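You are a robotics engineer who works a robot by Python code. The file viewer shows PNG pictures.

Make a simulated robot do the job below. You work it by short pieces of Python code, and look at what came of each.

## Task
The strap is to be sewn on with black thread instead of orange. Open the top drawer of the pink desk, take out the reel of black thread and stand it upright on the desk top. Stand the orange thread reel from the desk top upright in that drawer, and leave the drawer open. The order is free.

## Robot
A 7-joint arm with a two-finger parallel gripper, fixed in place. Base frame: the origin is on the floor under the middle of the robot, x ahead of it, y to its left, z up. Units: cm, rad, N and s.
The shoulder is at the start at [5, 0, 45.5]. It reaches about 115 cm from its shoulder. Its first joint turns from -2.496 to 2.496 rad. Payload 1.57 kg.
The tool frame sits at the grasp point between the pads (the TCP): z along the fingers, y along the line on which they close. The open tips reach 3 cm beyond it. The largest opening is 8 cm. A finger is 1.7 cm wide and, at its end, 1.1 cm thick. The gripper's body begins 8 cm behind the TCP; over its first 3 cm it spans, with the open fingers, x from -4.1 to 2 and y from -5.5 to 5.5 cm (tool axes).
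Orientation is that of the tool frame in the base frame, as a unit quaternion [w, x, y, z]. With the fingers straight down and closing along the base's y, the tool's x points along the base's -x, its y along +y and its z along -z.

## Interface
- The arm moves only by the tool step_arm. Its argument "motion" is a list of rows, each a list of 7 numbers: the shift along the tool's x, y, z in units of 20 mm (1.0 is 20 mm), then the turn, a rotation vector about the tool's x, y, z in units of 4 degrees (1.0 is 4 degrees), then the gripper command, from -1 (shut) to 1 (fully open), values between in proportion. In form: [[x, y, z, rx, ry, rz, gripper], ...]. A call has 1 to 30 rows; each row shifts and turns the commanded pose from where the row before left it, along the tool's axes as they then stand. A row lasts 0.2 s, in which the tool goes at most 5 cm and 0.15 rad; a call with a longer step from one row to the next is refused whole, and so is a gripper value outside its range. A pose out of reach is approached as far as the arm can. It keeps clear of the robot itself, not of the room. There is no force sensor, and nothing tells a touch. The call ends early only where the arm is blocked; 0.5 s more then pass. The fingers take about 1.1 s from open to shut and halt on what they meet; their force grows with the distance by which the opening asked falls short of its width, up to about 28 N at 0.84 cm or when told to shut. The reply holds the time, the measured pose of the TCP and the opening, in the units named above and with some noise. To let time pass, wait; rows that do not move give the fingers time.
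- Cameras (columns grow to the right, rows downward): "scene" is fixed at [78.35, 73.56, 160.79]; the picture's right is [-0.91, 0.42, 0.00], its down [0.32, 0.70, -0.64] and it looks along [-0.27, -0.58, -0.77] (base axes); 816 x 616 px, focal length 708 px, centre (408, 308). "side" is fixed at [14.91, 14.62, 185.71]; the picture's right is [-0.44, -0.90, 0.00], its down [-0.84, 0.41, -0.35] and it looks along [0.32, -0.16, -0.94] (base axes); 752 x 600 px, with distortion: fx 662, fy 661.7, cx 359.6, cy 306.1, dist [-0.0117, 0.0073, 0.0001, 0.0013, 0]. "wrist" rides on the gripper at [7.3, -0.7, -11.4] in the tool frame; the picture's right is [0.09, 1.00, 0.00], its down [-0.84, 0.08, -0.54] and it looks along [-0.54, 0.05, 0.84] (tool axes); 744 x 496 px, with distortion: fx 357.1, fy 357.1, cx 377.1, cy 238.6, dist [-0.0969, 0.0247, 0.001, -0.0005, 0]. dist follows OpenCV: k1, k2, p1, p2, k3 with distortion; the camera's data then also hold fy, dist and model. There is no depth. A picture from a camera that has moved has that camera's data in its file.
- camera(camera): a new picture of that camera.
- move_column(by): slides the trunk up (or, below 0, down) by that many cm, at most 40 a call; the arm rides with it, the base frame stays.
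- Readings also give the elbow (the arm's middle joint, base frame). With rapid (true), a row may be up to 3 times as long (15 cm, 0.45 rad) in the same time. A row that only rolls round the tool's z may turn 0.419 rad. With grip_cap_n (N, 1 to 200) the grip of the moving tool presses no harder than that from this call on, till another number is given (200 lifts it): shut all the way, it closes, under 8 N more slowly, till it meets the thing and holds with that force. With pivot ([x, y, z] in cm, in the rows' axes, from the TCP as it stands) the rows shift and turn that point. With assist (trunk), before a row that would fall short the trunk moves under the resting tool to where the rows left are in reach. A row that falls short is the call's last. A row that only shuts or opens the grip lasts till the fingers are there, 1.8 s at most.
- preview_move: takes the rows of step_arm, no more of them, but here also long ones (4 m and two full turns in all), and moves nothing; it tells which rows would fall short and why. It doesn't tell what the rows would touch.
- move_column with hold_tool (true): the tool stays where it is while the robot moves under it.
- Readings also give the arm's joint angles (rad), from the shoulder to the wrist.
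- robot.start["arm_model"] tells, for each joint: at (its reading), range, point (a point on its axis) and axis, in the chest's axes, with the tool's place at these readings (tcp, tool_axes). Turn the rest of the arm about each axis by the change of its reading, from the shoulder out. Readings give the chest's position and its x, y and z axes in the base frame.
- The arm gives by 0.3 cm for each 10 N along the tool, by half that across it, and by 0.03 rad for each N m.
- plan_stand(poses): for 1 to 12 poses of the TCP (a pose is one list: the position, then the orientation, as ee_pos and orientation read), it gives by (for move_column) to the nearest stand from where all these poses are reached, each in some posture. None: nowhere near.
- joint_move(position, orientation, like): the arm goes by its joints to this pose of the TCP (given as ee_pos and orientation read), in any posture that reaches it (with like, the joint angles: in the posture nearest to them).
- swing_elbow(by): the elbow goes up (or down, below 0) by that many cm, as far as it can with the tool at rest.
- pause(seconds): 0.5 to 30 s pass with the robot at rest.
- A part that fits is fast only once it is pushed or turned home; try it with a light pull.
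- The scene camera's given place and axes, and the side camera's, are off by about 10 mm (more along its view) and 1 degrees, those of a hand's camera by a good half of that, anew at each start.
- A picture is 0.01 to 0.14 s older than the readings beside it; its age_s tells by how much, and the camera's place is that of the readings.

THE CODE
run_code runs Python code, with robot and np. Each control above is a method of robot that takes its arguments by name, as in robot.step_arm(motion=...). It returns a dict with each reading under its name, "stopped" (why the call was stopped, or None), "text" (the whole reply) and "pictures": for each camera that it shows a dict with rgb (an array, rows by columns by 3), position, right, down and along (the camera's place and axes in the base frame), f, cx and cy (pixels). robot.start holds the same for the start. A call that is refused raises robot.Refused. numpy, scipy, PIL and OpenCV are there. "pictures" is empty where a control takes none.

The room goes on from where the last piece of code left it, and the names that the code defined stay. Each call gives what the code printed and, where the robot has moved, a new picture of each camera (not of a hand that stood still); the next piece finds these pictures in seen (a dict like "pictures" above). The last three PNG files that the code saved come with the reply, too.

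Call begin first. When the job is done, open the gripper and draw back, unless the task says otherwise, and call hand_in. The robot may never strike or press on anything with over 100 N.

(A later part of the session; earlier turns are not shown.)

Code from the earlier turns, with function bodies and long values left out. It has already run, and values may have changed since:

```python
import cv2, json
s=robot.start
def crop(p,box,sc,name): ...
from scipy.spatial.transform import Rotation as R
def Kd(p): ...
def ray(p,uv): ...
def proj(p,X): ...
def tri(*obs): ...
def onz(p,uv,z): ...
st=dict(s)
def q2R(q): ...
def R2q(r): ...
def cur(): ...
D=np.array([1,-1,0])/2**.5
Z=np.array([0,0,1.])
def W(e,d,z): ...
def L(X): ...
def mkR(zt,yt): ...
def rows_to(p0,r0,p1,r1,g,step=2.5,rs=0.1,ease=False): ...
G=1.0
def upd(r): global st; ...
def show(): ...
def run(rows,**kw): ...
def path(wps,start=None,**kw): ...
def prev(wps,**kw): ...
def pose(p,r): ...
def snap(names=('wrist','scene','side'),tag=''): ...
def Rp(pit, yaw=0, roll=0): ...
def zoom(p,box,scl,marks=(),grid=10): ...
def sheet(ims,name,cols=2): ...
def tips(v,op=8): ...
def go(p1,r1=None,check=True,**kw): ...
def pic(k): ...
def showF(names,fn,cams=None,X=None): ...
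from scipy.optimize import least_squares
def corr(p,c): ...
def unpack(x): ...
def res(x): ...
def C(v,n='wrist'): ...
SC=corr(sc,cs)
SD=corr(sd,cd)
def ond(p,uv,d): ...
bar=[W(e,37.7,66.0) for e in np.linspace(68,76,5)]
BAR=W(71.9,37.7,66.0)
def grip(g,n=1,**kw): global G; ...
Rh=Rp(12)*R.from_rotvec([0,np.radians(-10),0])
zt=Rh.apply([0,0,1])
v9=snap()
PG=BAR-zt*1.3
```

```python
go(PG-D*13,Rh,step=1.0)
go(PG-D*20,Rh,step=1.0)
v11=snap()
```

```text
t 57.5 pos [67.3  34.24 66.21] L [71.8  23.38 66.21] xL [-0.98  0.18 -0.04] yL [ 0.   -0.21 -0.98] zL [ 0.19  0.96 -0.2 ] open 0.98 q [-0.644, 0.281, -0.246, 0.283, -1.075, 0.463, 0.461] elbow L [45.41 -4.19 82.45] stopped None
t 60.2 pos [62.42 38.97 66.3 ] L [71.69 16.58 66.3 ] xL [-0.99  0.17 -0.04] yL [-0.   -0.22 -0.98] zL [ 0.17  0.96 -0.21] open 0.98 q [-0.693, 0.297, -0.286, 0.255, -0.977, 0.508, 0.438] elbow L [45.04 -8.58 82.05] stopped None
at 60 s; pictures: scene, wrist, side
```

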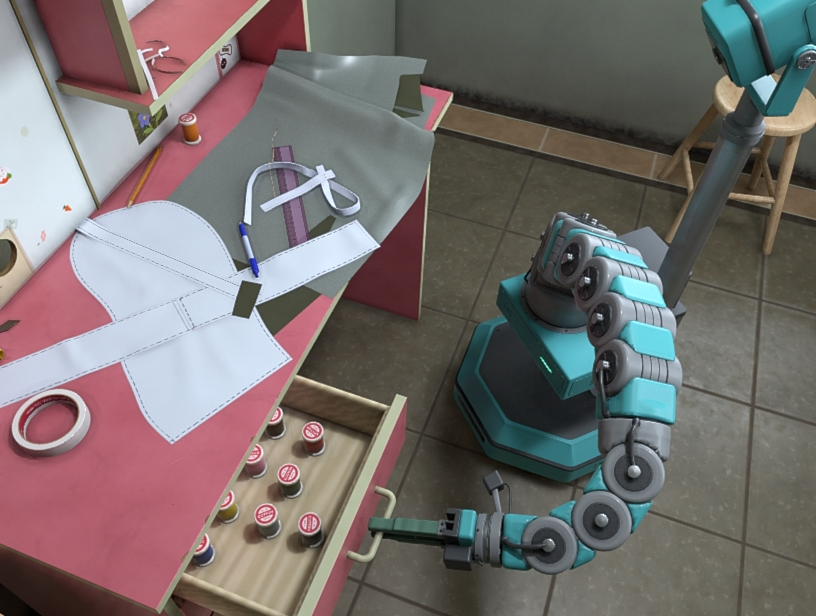

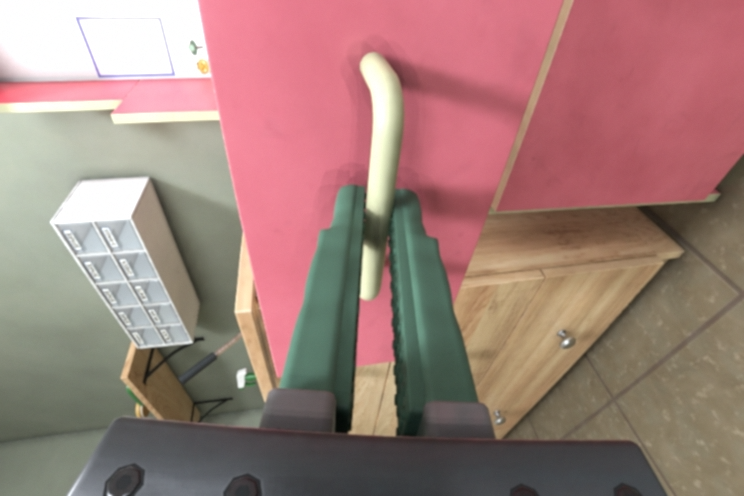

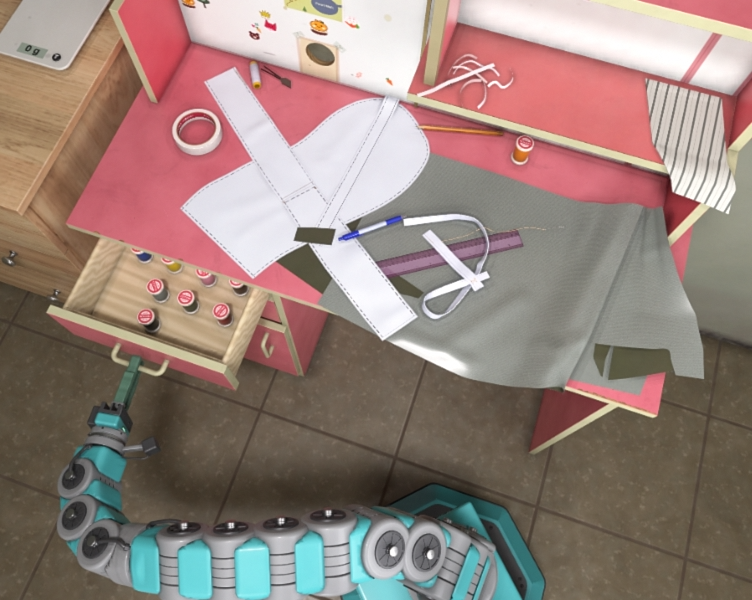

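```python
for k in (22,24,26,28):
    try: go(PG-D*k,Rh,step=0.7)
    except RuntimeError as e: print(e);break
    lag=(cur()[0]-(PG-D*k))@D; print(k,lag)
    if lag>0.35:break
v12=snap()
sheet([zoom(v12['scene'],(160,360,470,616),4,[],20)],'a.png',1)
sheet([zoom(v12['side'],(20,220,290,430),4.5,[],20)],'b.png',1)
```

```text
t 61.9 pos [61.   40.52 66.2 ] L [71.79 14.48 66.2 ] xL [-0.99  0.17 -0.03] yL [-0.   -0.21 -0.98] zL [ 0.17  0.96 -0.2 ] open 0.94 q [-0.707, 0.302, -0.298, 0.246, -0.965, 0.525, 0.431] elbow L [44.84 -9.91 81.78] stopped None
22 0.03382042173131268
t 63.3 pos [59.39 41.96 66.29] L [71.67 12.32 66.29] xL [-0.99  0.17 -0.04] yL [ 0.   -0.21 -0.98] zL [ 0.17  0.96 -0.2 ] open 0.94 q [-0.723, 0.307, -0.307, 0.234, -0.951, 0.541, 0.419] elbow L [ 45.13 -11.24  81.59] stopped None
24 -0.12285526088765417
t 64.6 pos [58.1  43.22 66.26] L [71.64 10.52 66.26] xL [-0.99  0.17 -0.04] yL [ 0.   -0.21 -0.98] zL [ 0.17  0.96 -0.2 ] open 0.94 q [-0.737, 0.314, -0.314, 0.223, -0.941, 0.555, 0.408] elbow L [ 44.72 -11.99  81.22] stopped None
26 0.0740224470866527
t 65.9 pos [56.71 44.66 66.16] L [71.68  8.52 66.16] xL [-0.98  0.17 -0.03] yL [-0.   -0.21 -0.98] zL [ 0.18  0.96 -0.2 ] open 0.97 q [-0.749, 0.321, -0.325, 0.211, -0.934, 0.571, 0.394] elbow L [ 44.7  -13.1   80.75] stopped None
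28 0.07291025632872047
at 66 s; pictures: scene, wrist, side, a.png, b.png
```

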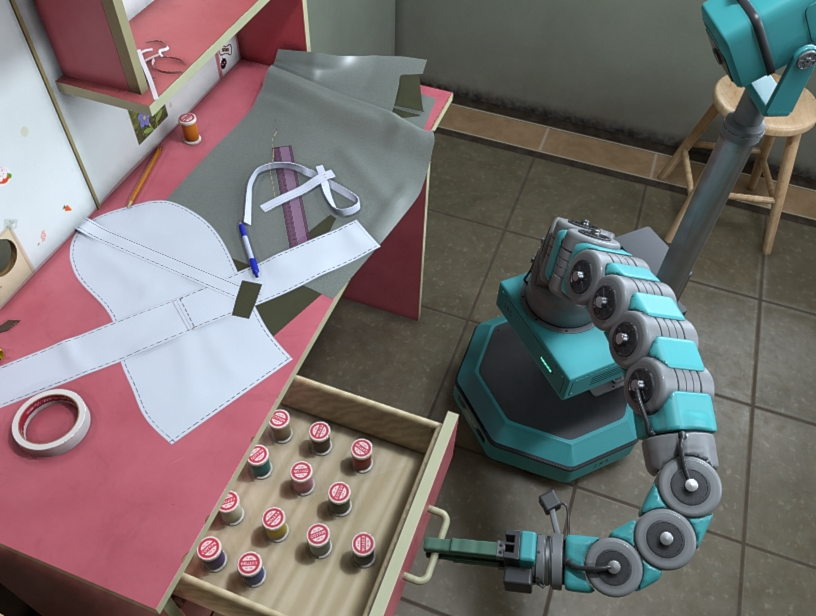

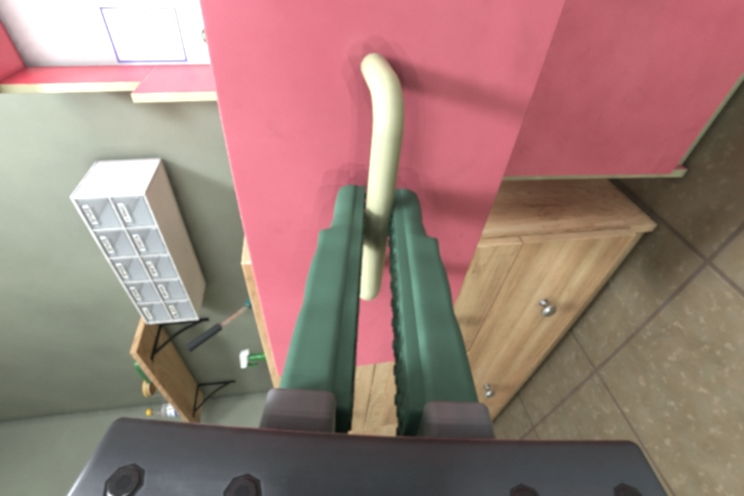

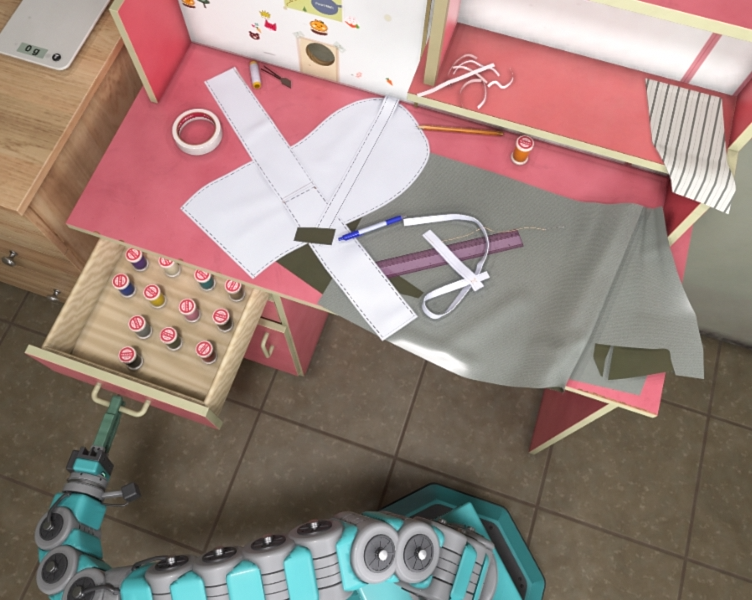

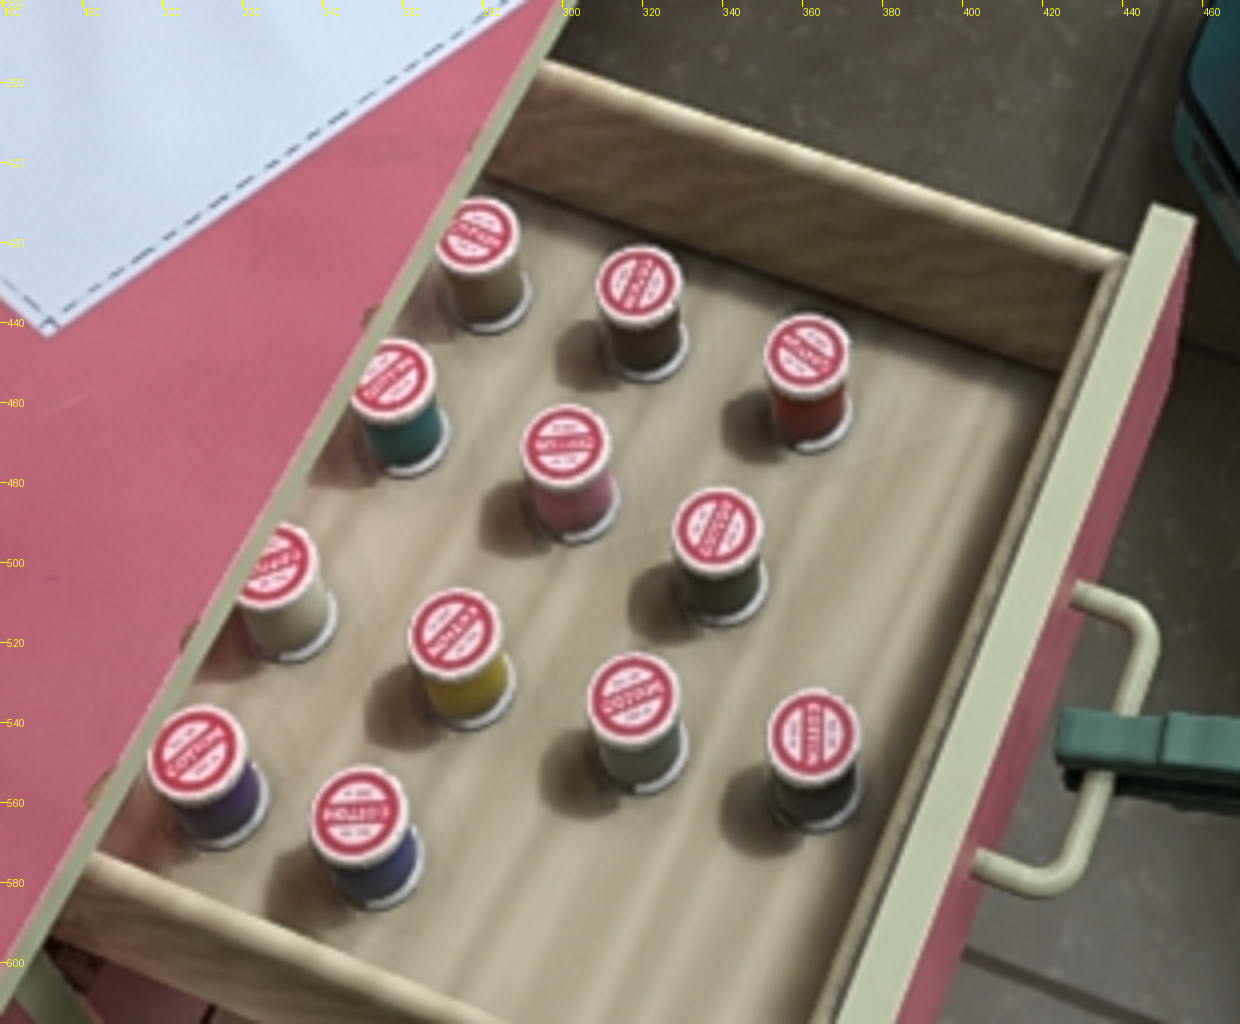

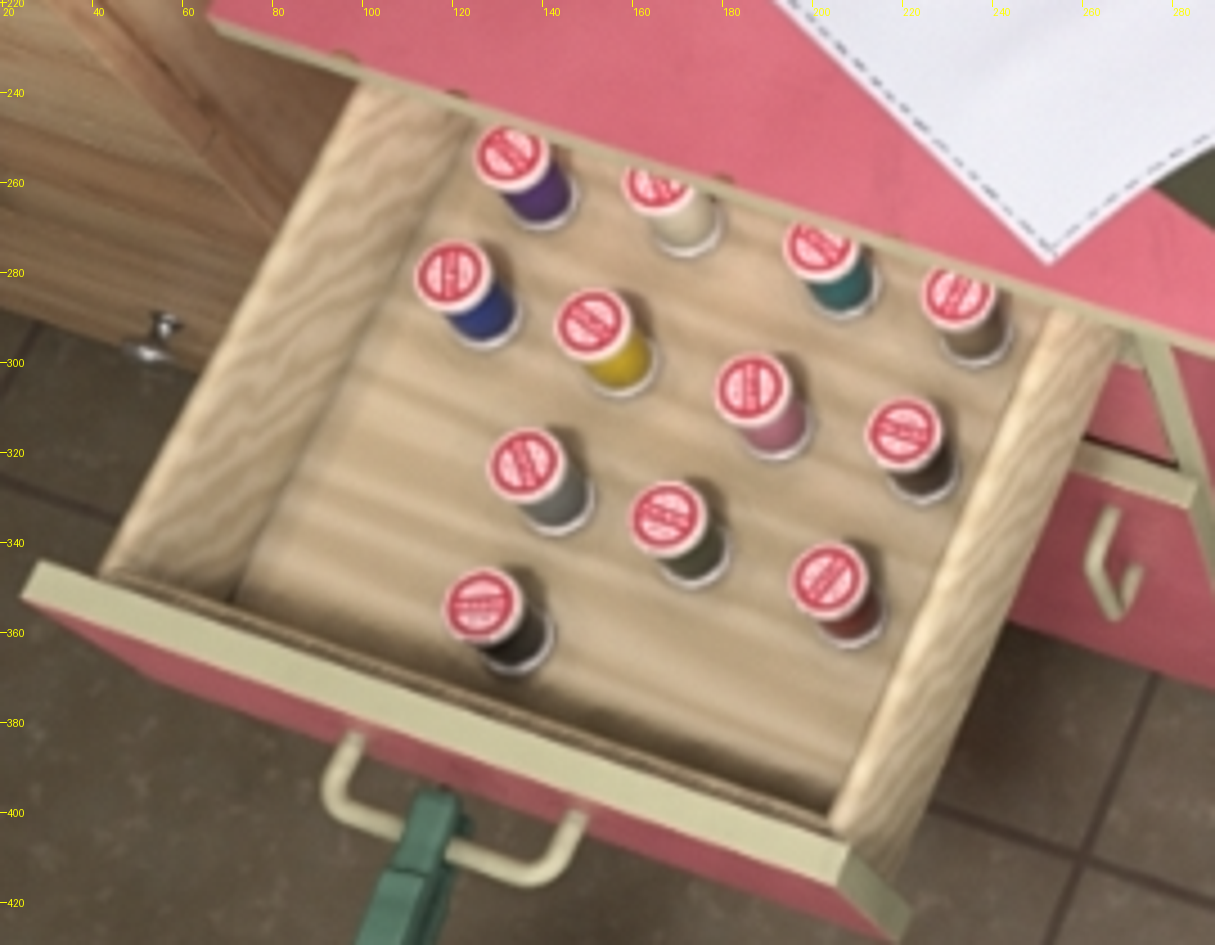

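```python
grip(-0.1)
go(PG-D*28-zt*5.5,Rh,step=1.5)
def a2(x,y): return (160+x/4-.5,360+y/4-.5)
def b2(x,y): return (20+x/4.5-.5,220+y/4.5-.5)
RE={'black':((813,735),(483,605)),'grey':((633,698),(526,464)),'olive':((717,530),(667,516)),'red':((806,352),(828,579)),'brown':((639,282),(904,432)),'pink':((565,444),(753,388)),'yellow':((455,632),(591,323)),'blue':((359,812),(452,275)),'purple':((197,751),(510,155)),'teal':((392,377),(819,246)),'tan':((477,234),(958,295)),'cream':((272,562),(658,180))}
RP={}
for k,(a,b) in RE.items():
    Xr,er=tri((SC,a2(*a)),(SD,b2(*b)));RP[k]=Xr;print(k,L(Xr),er)
print('front top corners',L(tri((SC,a2(1195,217)),(SD,b2(838,880)))[0]),L(tri((SC,a2(1153,204)),(SD,b2(850,845)))[0]))
print('floor corner',L(onz(SD,b2(235,600),60.5)),L(onz(SC,a2(1060,375),60.5)))
print('inner top corner',L(tri((SC,a2(1100,265)),(SD,b2(830,822)))[0]))
prev([(W(66,2,84),Rp(40,10,0)),(W(68,12,88),Rp(70,0,0))])
```

```text
t 66.9 pos [56.25 44.45 66.27] L [71.21  8.34 66.27] xL [-0.99  0.16 -0.04] yL [ 0.01 -0.21 -0.98] zL [ 0.17  0.96 -0.2 ] open 3.56 q [-0.749, 0.321, -0.325, 0.211, -0.929, 0.572, 0.403] elbow L [ 44.4  -13.33  80.19] stopped None
t 68.9 pos [52.47 47.74 67.44] L [70.86  3.34 67.44] xL [-0.98  0.17 -0.03] yL [-0.   -0.21 -0.98] zL [ 0.17  0.96 -0.21] open 3.56 q [-0.784, 0.333, -0.346, 0.176, -0.92, 0.614, 0.342] elbow L [ 43.83 -16.05  79.81] stopped None
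black [74.7  19.63 65.51] [0. 0.]
grey [75.73 25.91 65.54] [0.01 0.01]
olive [69.04 25.74 65.5 ] [0.01 0.01]
red [61.41 25.44 65.6 ] [0.03 0.03]
brown [60.98 32.5  65.62] [0.01 0.01]
pink [67.98 32.25 65.51] [0. 0.]
yellow [75.84 32.67 65.66] [0. 0.]
blue [82.58 32.75 65.67] [0.02 0.02]
purple [82.71 38.81 65.7 ] [0.03 0.03]
teal [67.92 39.27 65.7 ] [0.05 0.05]
tan [61.3  39.16 65.55] [0.04 0.04]
cream [75.9  39.79 65.82] [0.02 0.02]
front top corners [54.14 13.1  71.6 ] [54.23 14.59 71.68]
floor corner [87.35 17.07 60.5 ] [56.31 16.96 60.5 ]
inner top corner [56.04 15.67 69.35]
5 would fall short: row 4, 5 (row 4: joint 6 at its end (1 is at the shoulder); short by 5.6 cm and 0.279 rad; no clear posture reaches the last pose from here; it does with the tool turned by [0.349, -0.349, 0.175] rad about the base axes; with assist the robot looks for a place from which the rows are in reach)
at 69 s; pictures: scene, wrist, side
```

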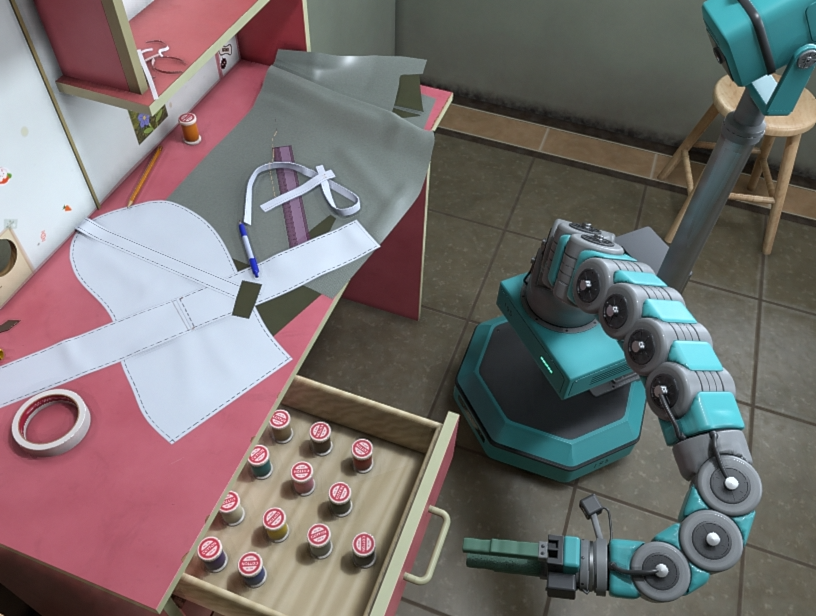

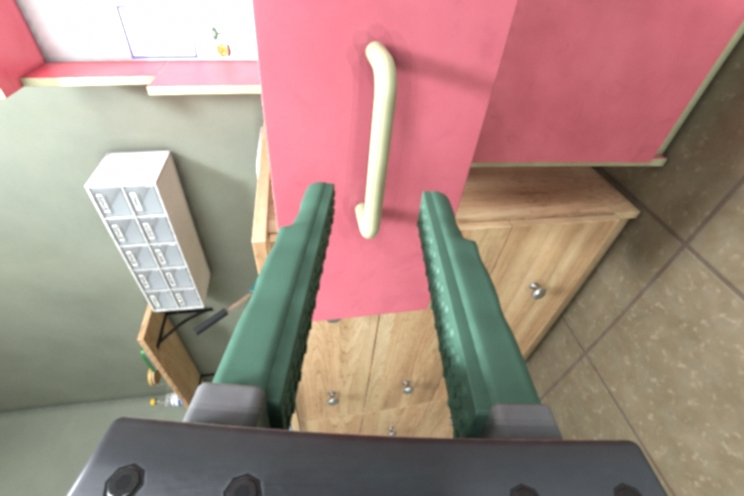

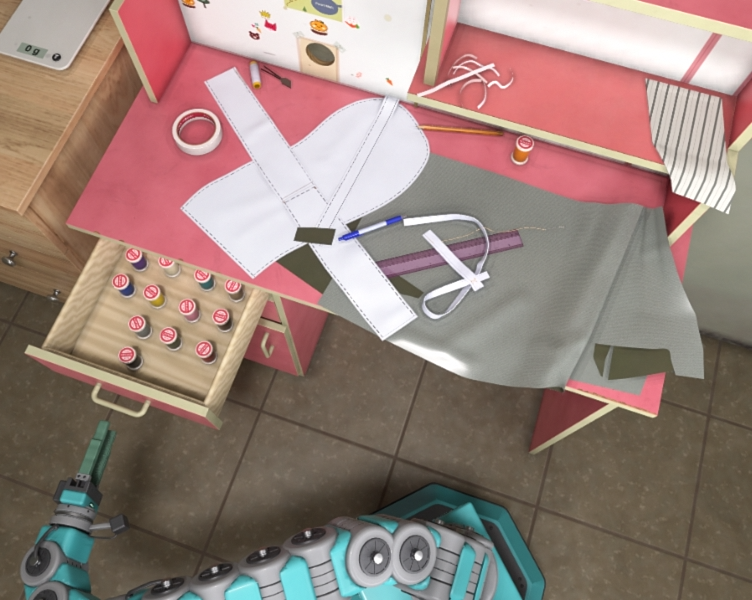

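```python
def Rg(pit,yaw,top=True):
    # fingers point along azimuth yaw (0 = D, 90 = E), pitched down; closing line horizontal; camera on top (or beneath)
    return Rp(pit,yaw,-90 if top else 90)
def ok(ps):
    t=robot.plan_stand(poses=[pose(*p) for p in ps]);return t.get('by')
print('black grasp+lift')
for yaw in (0,20,45,70,90):
    print(yaw,[(pit,ok([(W(74.7,19.6,z),Rg(pit,yaw)) for z in (65,)]),ok([(W(74.7,19.6,z),Rg(pit,yaw)) for z in (65,81)])) for pit in (90,80,70,60,50)])
for e,d in ((80,46),(72,42.5),(35,45)):
  print('desk',e,d)
  for yaw in (0,30,60,90):
    print(yaw,[(pit,ok([(W(e,d,z),Rg(pit,yaw)) for z in (78.5,83)])) for pit in (90,80,70,60,50,35)])
print('orange',[(pit,ok([(W(16,d,z),Rg(pit,0)) for d,z in ((79,78),(60,85))])) for pit in (50,40,30,20)])
```

```text
black grasp+lift
0 [(90, None, None), (80, None, None), (70, None, None), (60, 0.0, None), (50, 0.0, None)]
20 [(90, None, None), (80, None, None), (70, 0.0, None), (60, 0.0, None), (50, 0.0, None)]
45 [(90, None, None), (80, 0.0, None), (70, 0.0, None), (60, 0.0, 0.0), (50, 0.0, 0.0)]
70 [(90, None, None), (80, 0.0, None), (70, 0.0, None), (60, 0.0, 0.0), (50, 0.0, 0.0)]
90 [(90, None, None), (80, 0.0, None), (70, 0.0, None), (60, 0.0, 0.0), (50, 0.0, 0.0)]
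desk 80 46
0 [(90, None), (80, None), (70, None), (60, None), (50, None), (35, None)]
30 [(90, None), (80, None), (70, None), (60, None), (50, None), (35, None)]
60 [(90, None), (80, None), (70, None), (60, None), (50, None), (35, None)]
90 [(90, None), (80, None), (70, None), (60, None), (50, None), (35, None)]
desk 72 42.5
0 [(90, None), (80, None), (70, None), (60, None), (50, None), (35, None)]
30 [(90, None), (80, None), (70, None), (60, None), (50, None), (35, 0.0)]
60 [(90, None), (80, None), (70, None), (60, None), (50, 0.0), (35, 0.0)]
90 [(90, None), (80, None), (70, None), (60, None), (50, None), (35, 0.0)]
desk 35 45
0 [(90, None), (80, 0.0), (70, 0.0), (60, 0.0), (50, 0.0), (35, 0.0)]
30 [(90, None), (80, 0.0), (70, 0.0), (60, 0.0), (50, 0.0), (35, 0.0)]
60 [(90, None), (80, 0.0), (70, 0.0), (60, 0.0), (50, 0.0), (35, 0.0)]
90 [(90, None), (80, 0.0), (70, 0.0), (60, 0.0), (50, 0.0), (35, 0.0)]
orange [(50, 0.0), (40, 0.0), (30, 0.0), (20, 0.0)]
at 69 s; pictures: scene, wrist, side
```

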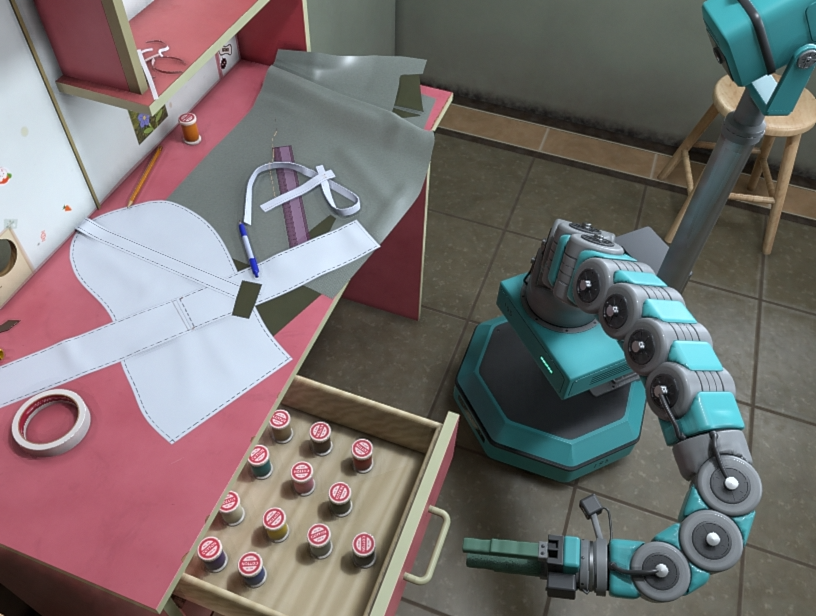

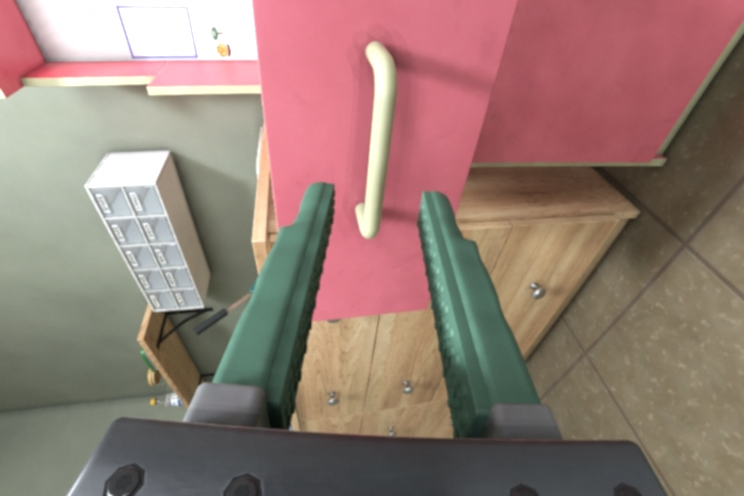

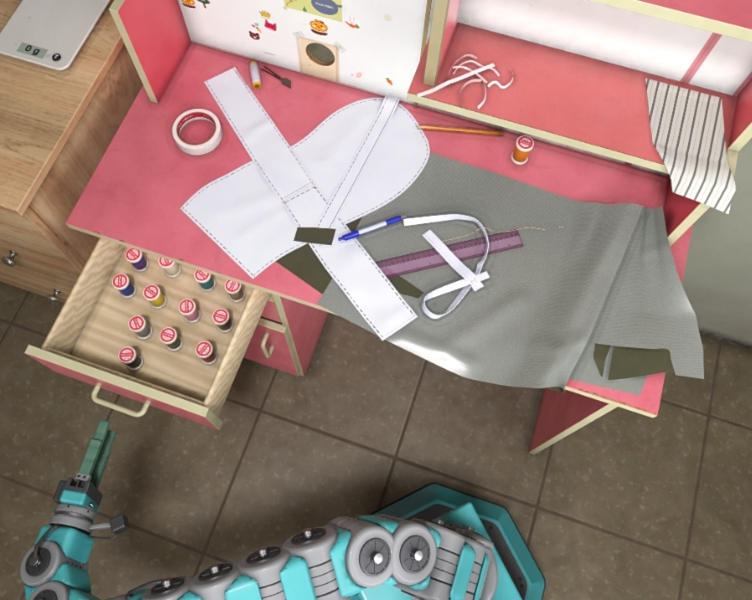

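```python
DATA=[([-0.08,0.101,-0.054,0.281,0.106,0.572,0.127],[52.96,8.15,73.72]),
([-0.208,0.199,-0.134,0.141,0.239,0.651,0.452],[56.35,25.41,74.03]),
([-0.483,0.332,-0.333,0.141,-0.935,0.595,0.155],[66.2,35.12,69.95]),
([-0.452,0.456,-0.309,0.073,-1.326,0.606,0.159],[73.65,35.4,63.1]),
([-0.478,0.213,-0.232,0.209,-0.665,0.478,0.232],[67.18,28.94,78.05]),
([-0.82,0.316,-0.049,0.0,-1.213,0.646,-1.044],[64.93,28.22,92.1]),
([-0.689,0.068,0.04,0.283,-1.265,0.538,-1.621],[59.57,3.1,97.81]),
([0.002,-0.131,0.154,0.543,-1.733,0.312,-1.499],[48.,-22.82,92.17]),
([-0.826,0.038,0.045,0.26,-1.073,0.576,-1.182],[53.71,8.57,98.05]),
([-0.49,0.291,-0.197,0.283,-1.23,0.408,0.456],[76.61,25.11,66.09]),
([-0.784,0.333,-0.346,0.176,-0.92,0.614,0.342],[52.47,47.74,67.44])]
def rx(a):c,s_=np.cos(a),np.sin(a);return np.array([[1,0,0],[0,c,-s_],[0,s_,c]])
def ry(a):c,s_=np.cos(a),np.sin(a);return np.array([[c,0,s_],[0,1,0],[-s_,0,c]])
def rz(a):c,s_=np.cos(a),np.sin(a);return np.array([[c,-s_,0],[s_,c,0],[0,0,1]])
def fk(q,l,dz=0):
    p=np.array([5.1,0.1,45.5+dz]);M=rz(-q[0]);P=[p]
    seq=[(l[0],ry(q[1])),(l[1],ry(q[1])),(l[1],ry(q[1])),(l[2],rx(q[2])),(l[1],rx(q[2])),(l[2],ry(q[3])),(l[1],ry(q[3])),(l[1],ry(q[3])),(l[1],ry(q[3])),(l[3],rz(q[4])),(l[4],ry(q[5])),(l[5],ry(q[5])),(l[5],ry(q[5])),(6,rz(q[6])),(15.5,np.eye(3))]
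    for a,Rr in seq:
        p=p+M[:,2]*a;M=M@Rr;P.append(p)
    return np.array(P),M
am=s['arm_model']
def rr(l):
    o=[fk(q,l)[0][-1]-p for q,p in DATA]
    P,M=fk(am['at'],l)
    o+=[(P[i]-np.array(am['point'][j])-[0.15,.11,53.98])*2 for i,j in((3,1),(5,2),(9,3),(10,4),(13,5))]
    return np.concatenate(o)
so=least_squares(rr,[8,7.2,7.2,7.2,6,6.5]);LL=so.x;print(LL,np.abs(so.fun).max(),so.fun.reshape(-1,3))
print(fk(am['at'],LL)[1],am['tool_axes'])
print(fk(st['joint angles'],LL)[1],cur()[1].as_matrix())
```

```text
[8.5  7.16 7.3  7.15 6.45 7.19] 0.6825140696341663 [[-0.08  0.05 -0.05]
 [ 0.11 -0.05  0.27]
 [ 0.06 -0.19  0.36]
 [-0.03 -0.17  0.1 ]
 [ 0.01 -0.16  0.35]
 [-0.04 -0.24  0.27]
 [-0.16 -0.09  0.26]
 [ 0.02  0.21  0.03]
 [ 0.01 -0.1   0.1 ]
 [-0.02 -0.09  0.25]
 [-0.07  0.05 -0.68]
 [ 0.07  0.16 -0.2 ]
 [ 0.13  0.21 -0.08]
 [ 0.07  0.24 -0.09]
 [-0.01  0.24 -0.14]
 [ 0.21  0.24 -0.13]]
[[-1.  0.  0.]
 [ 0.  1.  0.]
 [-0.  0. -1.]] [[-1.0, 0.0, -0.0018], [0.0, 1.0, 0.0017], [0.0018, 0.0017, -1.0]]
[[-0.57 -0.15  0.81]
 [-0.82  0.15 -0.55]
 [-0.04 -0.98 -0.21]] [[-0.58 -0.15  0.8 ]
 [-0.82  0.14 -0.56]
 [-0.03 -0.98 -0.21]]
at 69 s; pictures: none, as the robot has not moved
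```

```python
RNG=np.array(am['range']);MUL=np.array([1,3,2,4,1,3,1])
from scipy.optimize import minimize
def ikerr(q,p,Rm,dz):
    P,M=fk(q,LL,dz);dR=Rm.T@M
    return np.r_[(P[-1]-p)/20,(dR[2,1]-dR[1,2])/2,(dR[0,2]-dR[2,0])/2,(dR[1,0]-dR[0,1])/2]
def ikm(p,r,dz=3.4,q0=None):
    Rm=r.as_matrix();best=None
    az=np.arctan2(p[1],p[0]-5)
    seeds=[q0] if q0 is not None else [[-az,.2,0,.2,0,.45,0]]
    for q in seeds:
        q=np.array(q,float)
        if q0 is None:
            M=fk(q,LL)[1];dR=M.T@Rm;q[6]=np.arctan2(dR[1,0]-dR[0,1],dR[0,0]+dR[1,1])
        x=np.r_[q,0]
        cons=[{'type':'eq','fun':lambda x:ikerr(x[:7],p,Rm,dz)},{'type':'ineq','fun':lambda x:np.r_[((x[:7]-RNG[:,0])*MUL-x[7])[:6],((RNG[:,1]-x[:7])*MUL-x[7])[:6]]}]
        o=minimize(lambda x:-min(x[7],10),x,constraints=cons,method='SLSQP',options={'maxiter':60})
        if np.abs(ikerr(o.x[:7],p,Rm,dz)).max()<2e-3: best=(o.x[7],o.x[:7])
    return best or (-9,None)
import time;t0=time.time()
def table(e,d,z,yaws=(0,20,45,70,90),pits=(85,75,65,55,45,35)):
    print('at',e,d,z,'pits',pits)
    for yaw in yaws: print('  yaw',yaw,np.array([ikm(W(e,d,z),Rg(pit,yaw))[0] for pit in pits]))
table(74.7,19.6,65.5);table(74.7,19.6,74);table(72,42.5,79);table(78,45,79,yaws=(45,60,75));table(67,41.5,79,yaws=(45,60,75));table(49,40.5,79,yaws=(20,45,70))
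print(time.time()-t0)
```

```text
at 74.7 19.6 65.5 pits (85, 75, 65, 55, 45, 35)
  yaw 0 [-9.   -9.    0.13  0.26  0.33  0.38]
  yaw 20 [-9.    0.29  0.53  0.7   0.81  0.86]
  yaw 45 [0.01 0.52 0.85 1.13 1.24 1.06]
  yaw 70 [0.08 0.62 1.02 1.26 1.06 0.86]
  yaw 90 [0.07 0.61 1.   1.26 1.08 0.88]
at 74.7 19.6 74 pits (85, 75, 65, 55, 45, 35)
  yaw 0 [-9.   -9.   -9.   -9.   -9.    0.17]
  yaw 20 [-9.   -9.    0.15  0.44  0.61  0.71]
  yaw 45 [-9.    0.04  0.55  0.88  1.14  1.22]
  yaw 70 [-9.    0.22  0.72  1.11  1.25  1.02]
  yaw 90 [-9.    0.21  0.7   1.08  1.26  1.04]
at 72 42.5 79 pits (85, 75, 65, 55, 45, 35)
  yaw 0 [-9 -9 -9 -9 -9 -9]
  yaw 20 [-9.   -9.   -9.   -9.    0.67  0.92]
  yaw 45 [-9.   -9.   -9.    0.66  1.1   1.26]
  yaw 70 [-9.   -9.   -9.    0.7   1.15  1.26]
  yaw 90 [-9.   -9.   -9.    0.45  0.88  1.16]
at 78 45 79 pits (85, 75, 65, 55, 45, 35)
  yaw 45 [-9.   -9.   -9.   -9.    0.78  1.11]
  yaw 60 [-9.   -9.   -9.   -9.    0.89  1.15]
  yaw 75 [-9.   -9.   -9.   -9.    0.8   1.12]
at 67 41.5 79 pits (85, 75, 65, 55, 45, 35)
  yaw 45 [-9.   -9.    0.41  0.87  1.23  1.22]
  yaw 60 [-9.   -9.    0.45  0.92  1.26  1.18]
  yaw 75 [-9.   -9.    0.4   0.85  1.21  1.23]
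at 49 40.5 79 pits (85, 75, 65, 55, 45, 35)
  yaw 20 [0.17 0.47 0.75 1.02 0.96 0.77]
  yaw 45 [0.19 0.54 0.87 1.05 0.82 0.6 ]
  yaw 70 [0.18 0.52 0.83 1.09 0.87 0.67]
14.267482280731201
at 69 s; pictures: none, as the robot has not moved
```

```python
go(W(69,2,80),Rh)
r=upd(robot.move_column(by=3.3));print(r['text'])
go(W(66,8,84),Rp(45,45,30))
go(W(64,21,80),Rg(62,85,False))
v13=snap()
```

```text
t 71.8 pos [50.05 47.4  79.8 ] L [68.91  1.87 79.8 ] xL [-0.98  0.17 -0.04] yL [ 0.   -0.21 -0.98] zL [ 0.17  0.96 -0.2 ] open 3.56 q [-0.803, 0.297, -0.328, 0.133, -0.967, 0.654, 0.089] elbow L [ 40.82 -16.4   85.81] stopped None
time: 72.7
ee_pos: [49.83, 47.4, 82.4]
orientation: [0.305, -0.347, 0.694, -0.552]
opening: 3.56
joint angles: [-0.831, 0.297, -0.311, 0.138, -0.983, 0.651, 0.094]
elbow: [17.3, 40.74, 88.84]
out of reach, approached as far as the arm can: row 1
trunk travel left (down, up): [-21.0, 0.0]
chest position: [-0.05, 0.3, 57.31]
chest axes: [[1.0, 0.0, -0.0008], [0.0, 1.0, -0.0041], [0.0008, 0.0041, 1.0]]
t 75.6 pos [52.36 41.05 84.23] L [66.05  8.   84.23] xL [-0.86  0.36 -0.35] yL [-0.08 -0.79 -0.61] zL [ 0.5   0.5  -0.71] open 3.56 q [-0.946, 0.112, -0.037, 0.295, -0.609, 0.4, 0.042] elbow L [ 29.08  -2.74 104.58] stopped None
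t 78.1 pos [60.18 30.45 79.84] L [64.09 21.02 79.84] xL [-0.88 -0.08 -0.47] yL [ 0.09 -1.    0.  ] zL [ 0.47  0.04 -0.88] open 3.56 q [-0.908, 0.105, 0.279, 0.248, -0.489, 0.422, -0.091] elbow L [ 28.24  15.95 102.67] stopped None
at 78 s; pictures: scene, wrist, side
```

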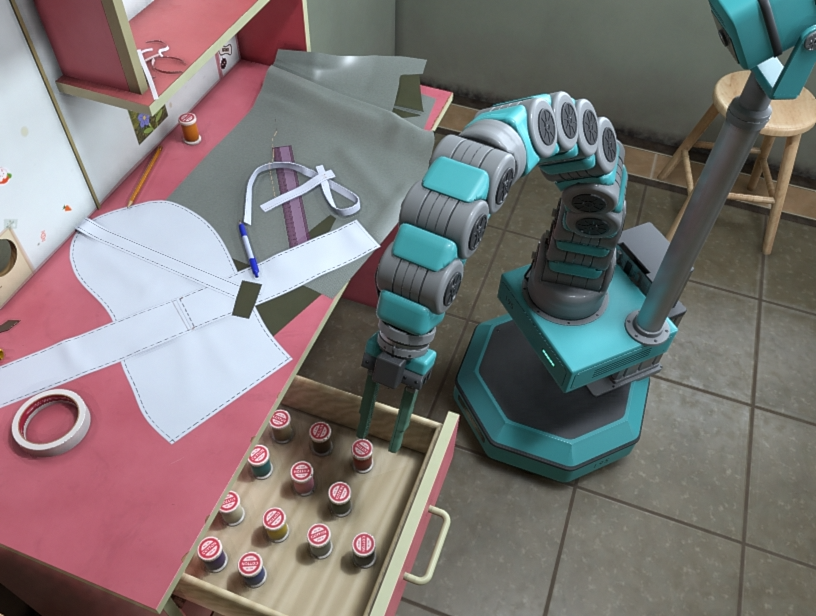

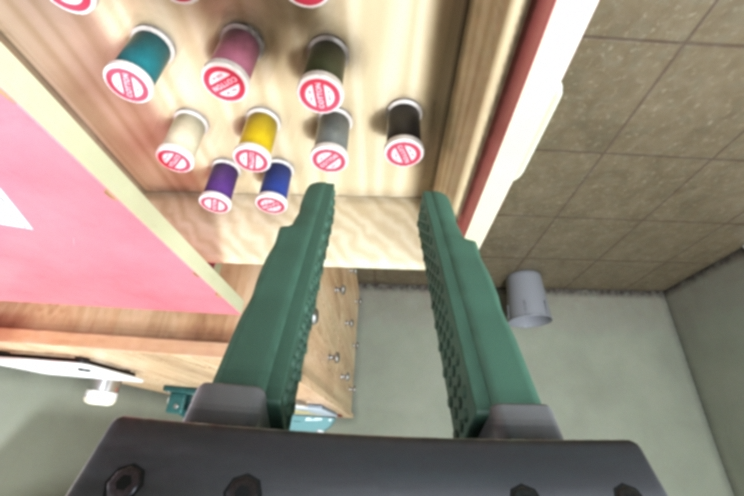

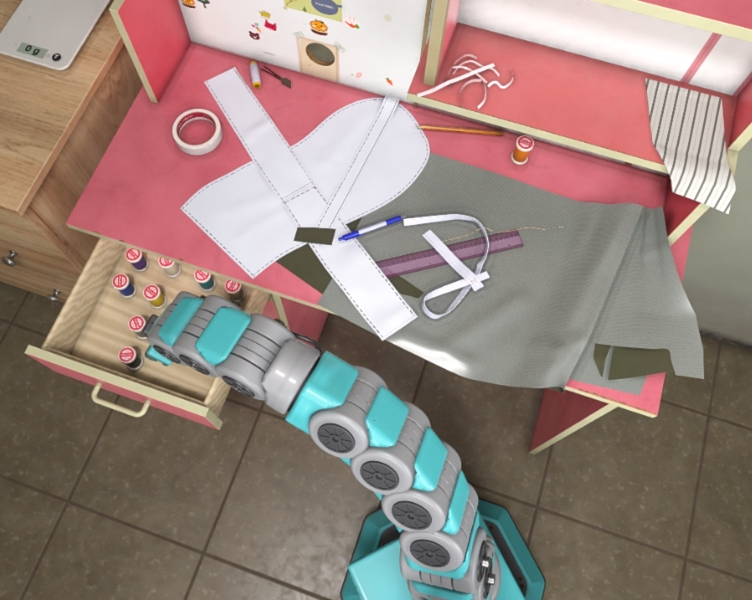

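```python
go(W(66,19,79),Rg(58,25,False));v14=snap()
go(W(60,17,79),Rg(68,92,False));v15=snap()
zoom(v14['wrist'],(0,0,744,300),2,[],20).save('a.png')
zoom(v15['wrist'],(250,0,650,300),3.5,[],20).save('b.png')
```

```text
t 82.1 pos [60.16 33.31 78.77] L [66.09 18.99 78.77] xL [-0.36 -0.76 -0.53] yL [ 0.91 -0.42 -0.  ] zL [ 0.22  0.48 -0.85] open 3.56 q [-0.745, 0.182, -0.017, 0.216, -0.471, 0.492, 1.1] elbow L [ 36.4    3.97 101.47] stopped None
t 86.1 pos [54.41 30.26 79.11] L [59.87 17.08 79.11] xL [-0.93  0.03 -0.38] yL [-0.03 -1.    0.  ] zL [ 0.38 -0.01 -0.93] open 3.56 q [-0.967, 0.073, 0.295, 0.274, -0.539, 0.454, -0.11] elbow L [ 26.01  15.7  103.73] stopped None
at 86 s; pictures: scene, wrist, side, a.png, b.png
```

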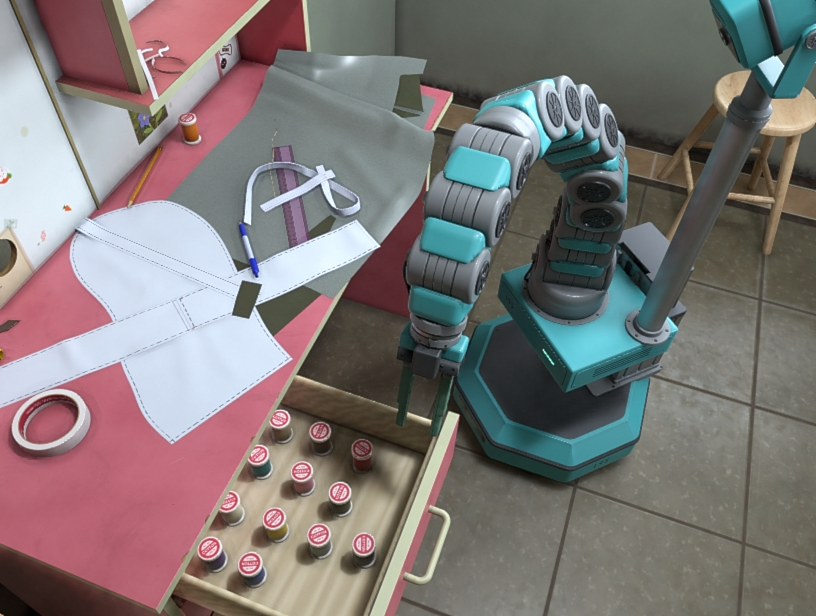

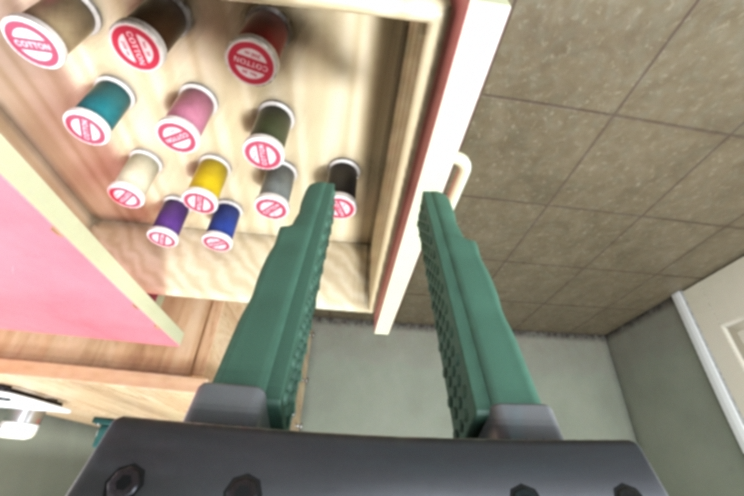

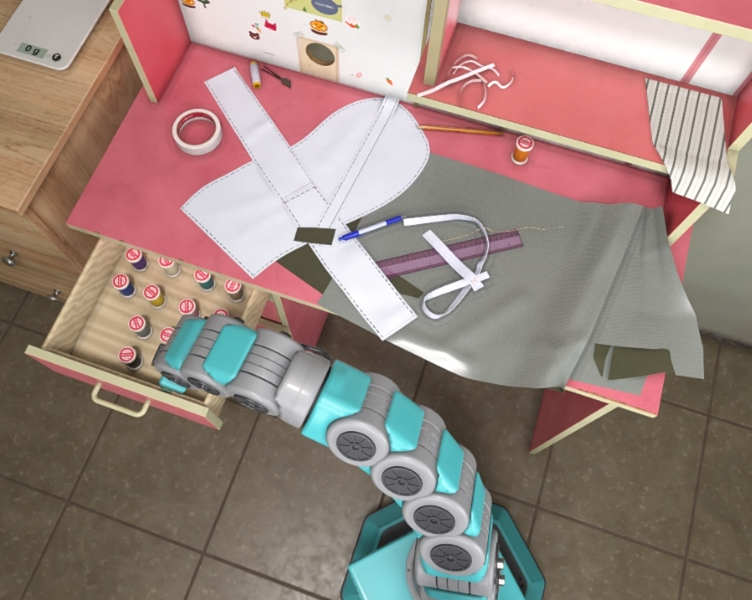

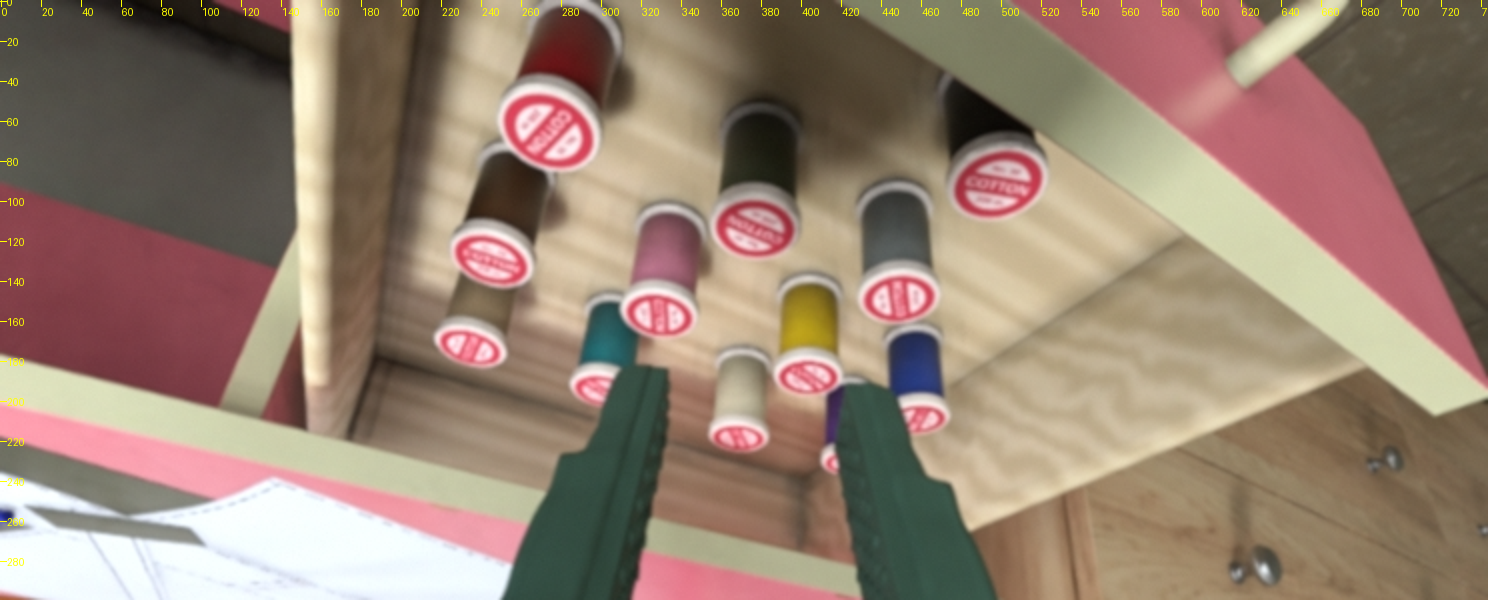

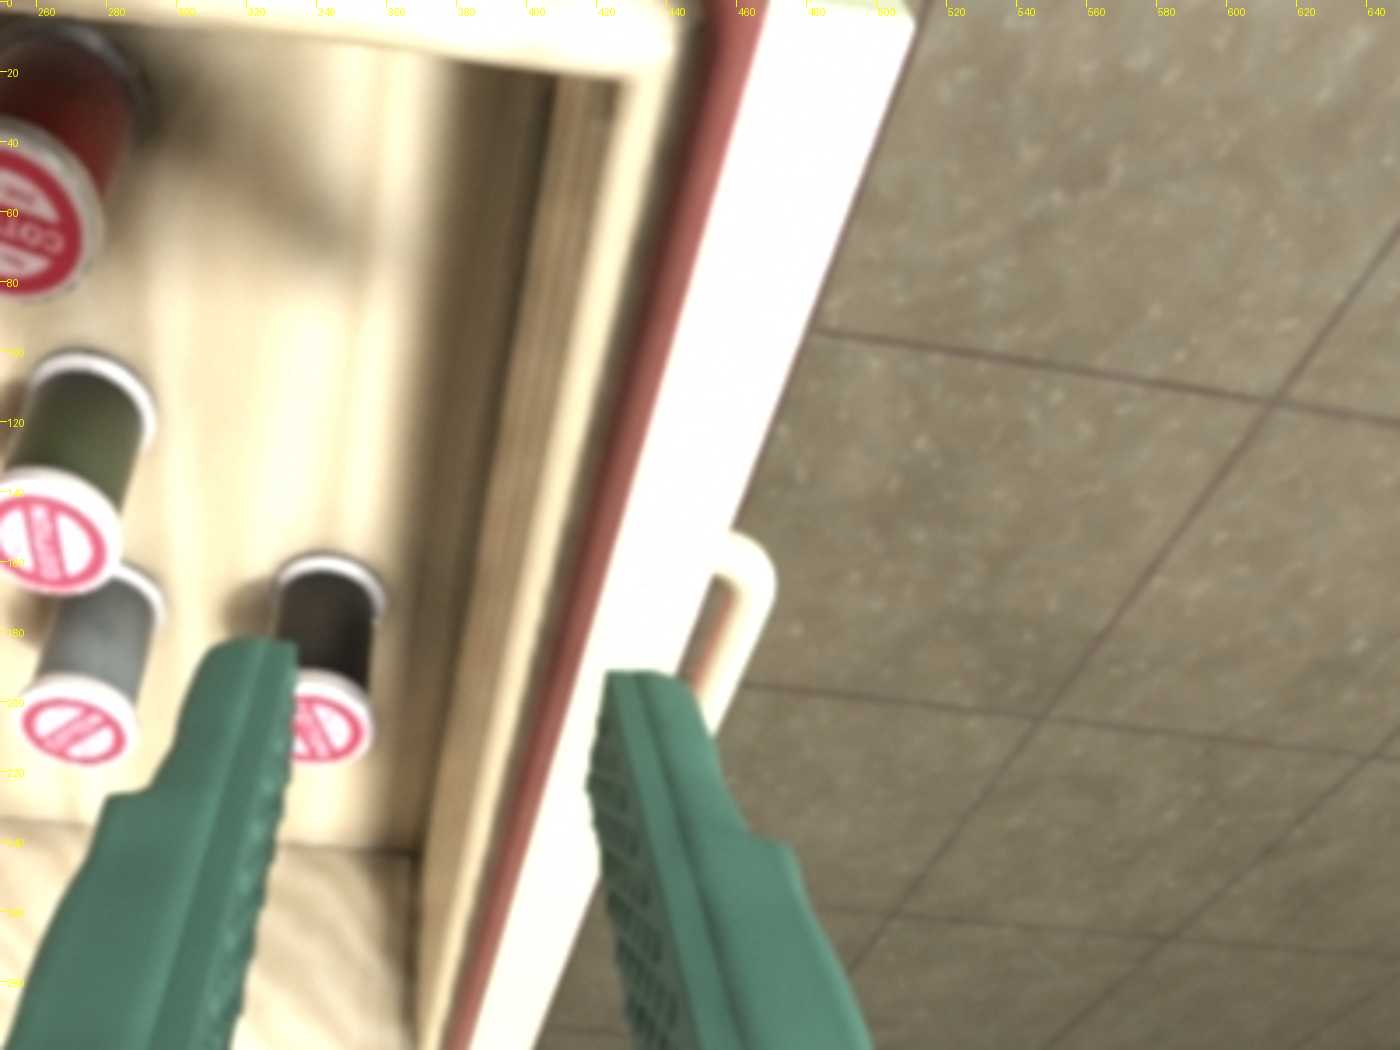

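```python
def labels(p,guess,rad=1.45):
    # centre of the red label near a 3D guess: fit an ellipse to the outer hull of the red pixels
    c=proj(p,guess)[0];ring=proj(p,guess+np.array([[np.cos(t),np.sin(t),0] for t in np.linspace(0,6.28,24)])*2.0)
    S=6;im=cv2.resize(p['rgb'],None,fx=S,fy=S,interpolation=cv2.INTER_CUBIC).astype(float)
    m=np.zeros(im.shape[:2],np.uint8);cv2.fillConvexPoly(m,((ring+.5)*S).astype(np.int32),1)
    red=((im[...,0]-im[...,1])>45)&((im[...,0]-im[...,1])>0.3*im[...,0])&(im[...,2]>im[...,1])&(m>0)
    n,lab,stt,_=cv2.connectedComponentsWithStats(red.astype(np.uint8));k=1+np.argmax(stt[1:,4])
    pts=np.argwhere(lab==k)[:,::-1].astype(np.int32);h=cv2.convexHull(pts);mm=cv2.moments(h)
    return np.array([mm['m10'],mm['m01']])/mm['m00']/S-.5+.5/S
g=RP['black']
obs=[(C(v,n),None) for v,n in((v13,'wrist'),(v14,'wrist'),(v15,'scene'),(v15,'side'))]
obs=[(p,labels(p,g)) for p,_ in obs];print([o[1] for o in obs],[proj(o[0],g)[0] for o in obs])
Xb,er=tri(*obs);print('black',L(Xb),er);print('wrist only',L(tri(*obs[:2])[0]))
w13,w15=C(v13),C(v15)
print('flange edges',L(onz(w13,(384,150),65.2)),L(onz(w13,(425,150),65.2)))
print('floor corner',L(tri((w15,(369,243)),(w13,(433,196)),(SD,b2(235,600)))[0]))
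print('floor line',[L(onz(w15,uv,60.3)) for uv in((409,22),(388,140),(370,243))])
print('wall top inner',[L(onz(w15,uv,69.4)) for uv in((427,22),(398,140),(371,290))])
print('panel top',[L(onz(w15,uv,71.7)) for uv in((469,2),(420,160),(380,299),(510,8),(458,150),(402,299))])
print('side wall top',[L(onz(w15,uv,69.4)) for uv in((300,7),(420,21))])
print('bottom flange',L(onz(w13,(405,98),60.5)),L(onz(w15,(343,157),60.5)))
cir=lambda X,r:X+r*np.array([[np.cos(t),np.sin(t),0] for t in np.linspace(0,6.28,17)])
sheet([zoom(w13,(370,85,440,180),7,proj(w13,np.r_[cir(Xb-Z*.25,1.6),cir(Xb-Z*5.0,1.6)])),zoom(C(v14),(455,25,535,120),7,proj(C(v14),np.r_[cir(Xb-Z*.25,1.6),cir(Xb-Z*5.0,1.6)]))],'a.png')
```

```text
[array([403.35, 153.58]), array([498.66,  91.67]), array([363.26, 543.42]), array([126.22, 354.36])] [array([403.08, 151.21]), array([498.43,  92.07]), array([362.74, 543.25]), array([126.83, 353.95])]
black [74.72 19.55 65.63] [0.11 0.1  0.02 0.05]
wrist only [74.69 19.58 65.67]
flange edges [74.94 21.21 65.2 ] [74.82 17.81 65.2 ]
floor corner [86.43 16.13 61.48]
floor line [array([60.08, 15.49, 60.3 ]), array([70.73, 15.57, 60.3 ]), array([87.78, 15.68, 60.3 ])]
wall top inner [array([56.26, 15.54, 69.4 ]), array([63.25, 15.81, 69.4 ]), array([83.25, 15.57, 69.4 ])]
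panel top [array([54.37, 14.44, 71.7 ]), array([62.6 , 14.68, 71.7 ]), array([80.46, 14.86, 71.7 ]), array([54.34, 12.82, 71.7 ]), array([61.59, 12.81, 71.7 ]), array([80.09, 12.78, 71.7 ])]
side wall top [array([56.28, 21.33, 69.4 ]), array([56.25, 15.87, 69.4 ])]
bottom flange [73.37 19.53 60.5 ] [73.21 19.64 60.5 ]
at 86 s; pictures: a.png
```

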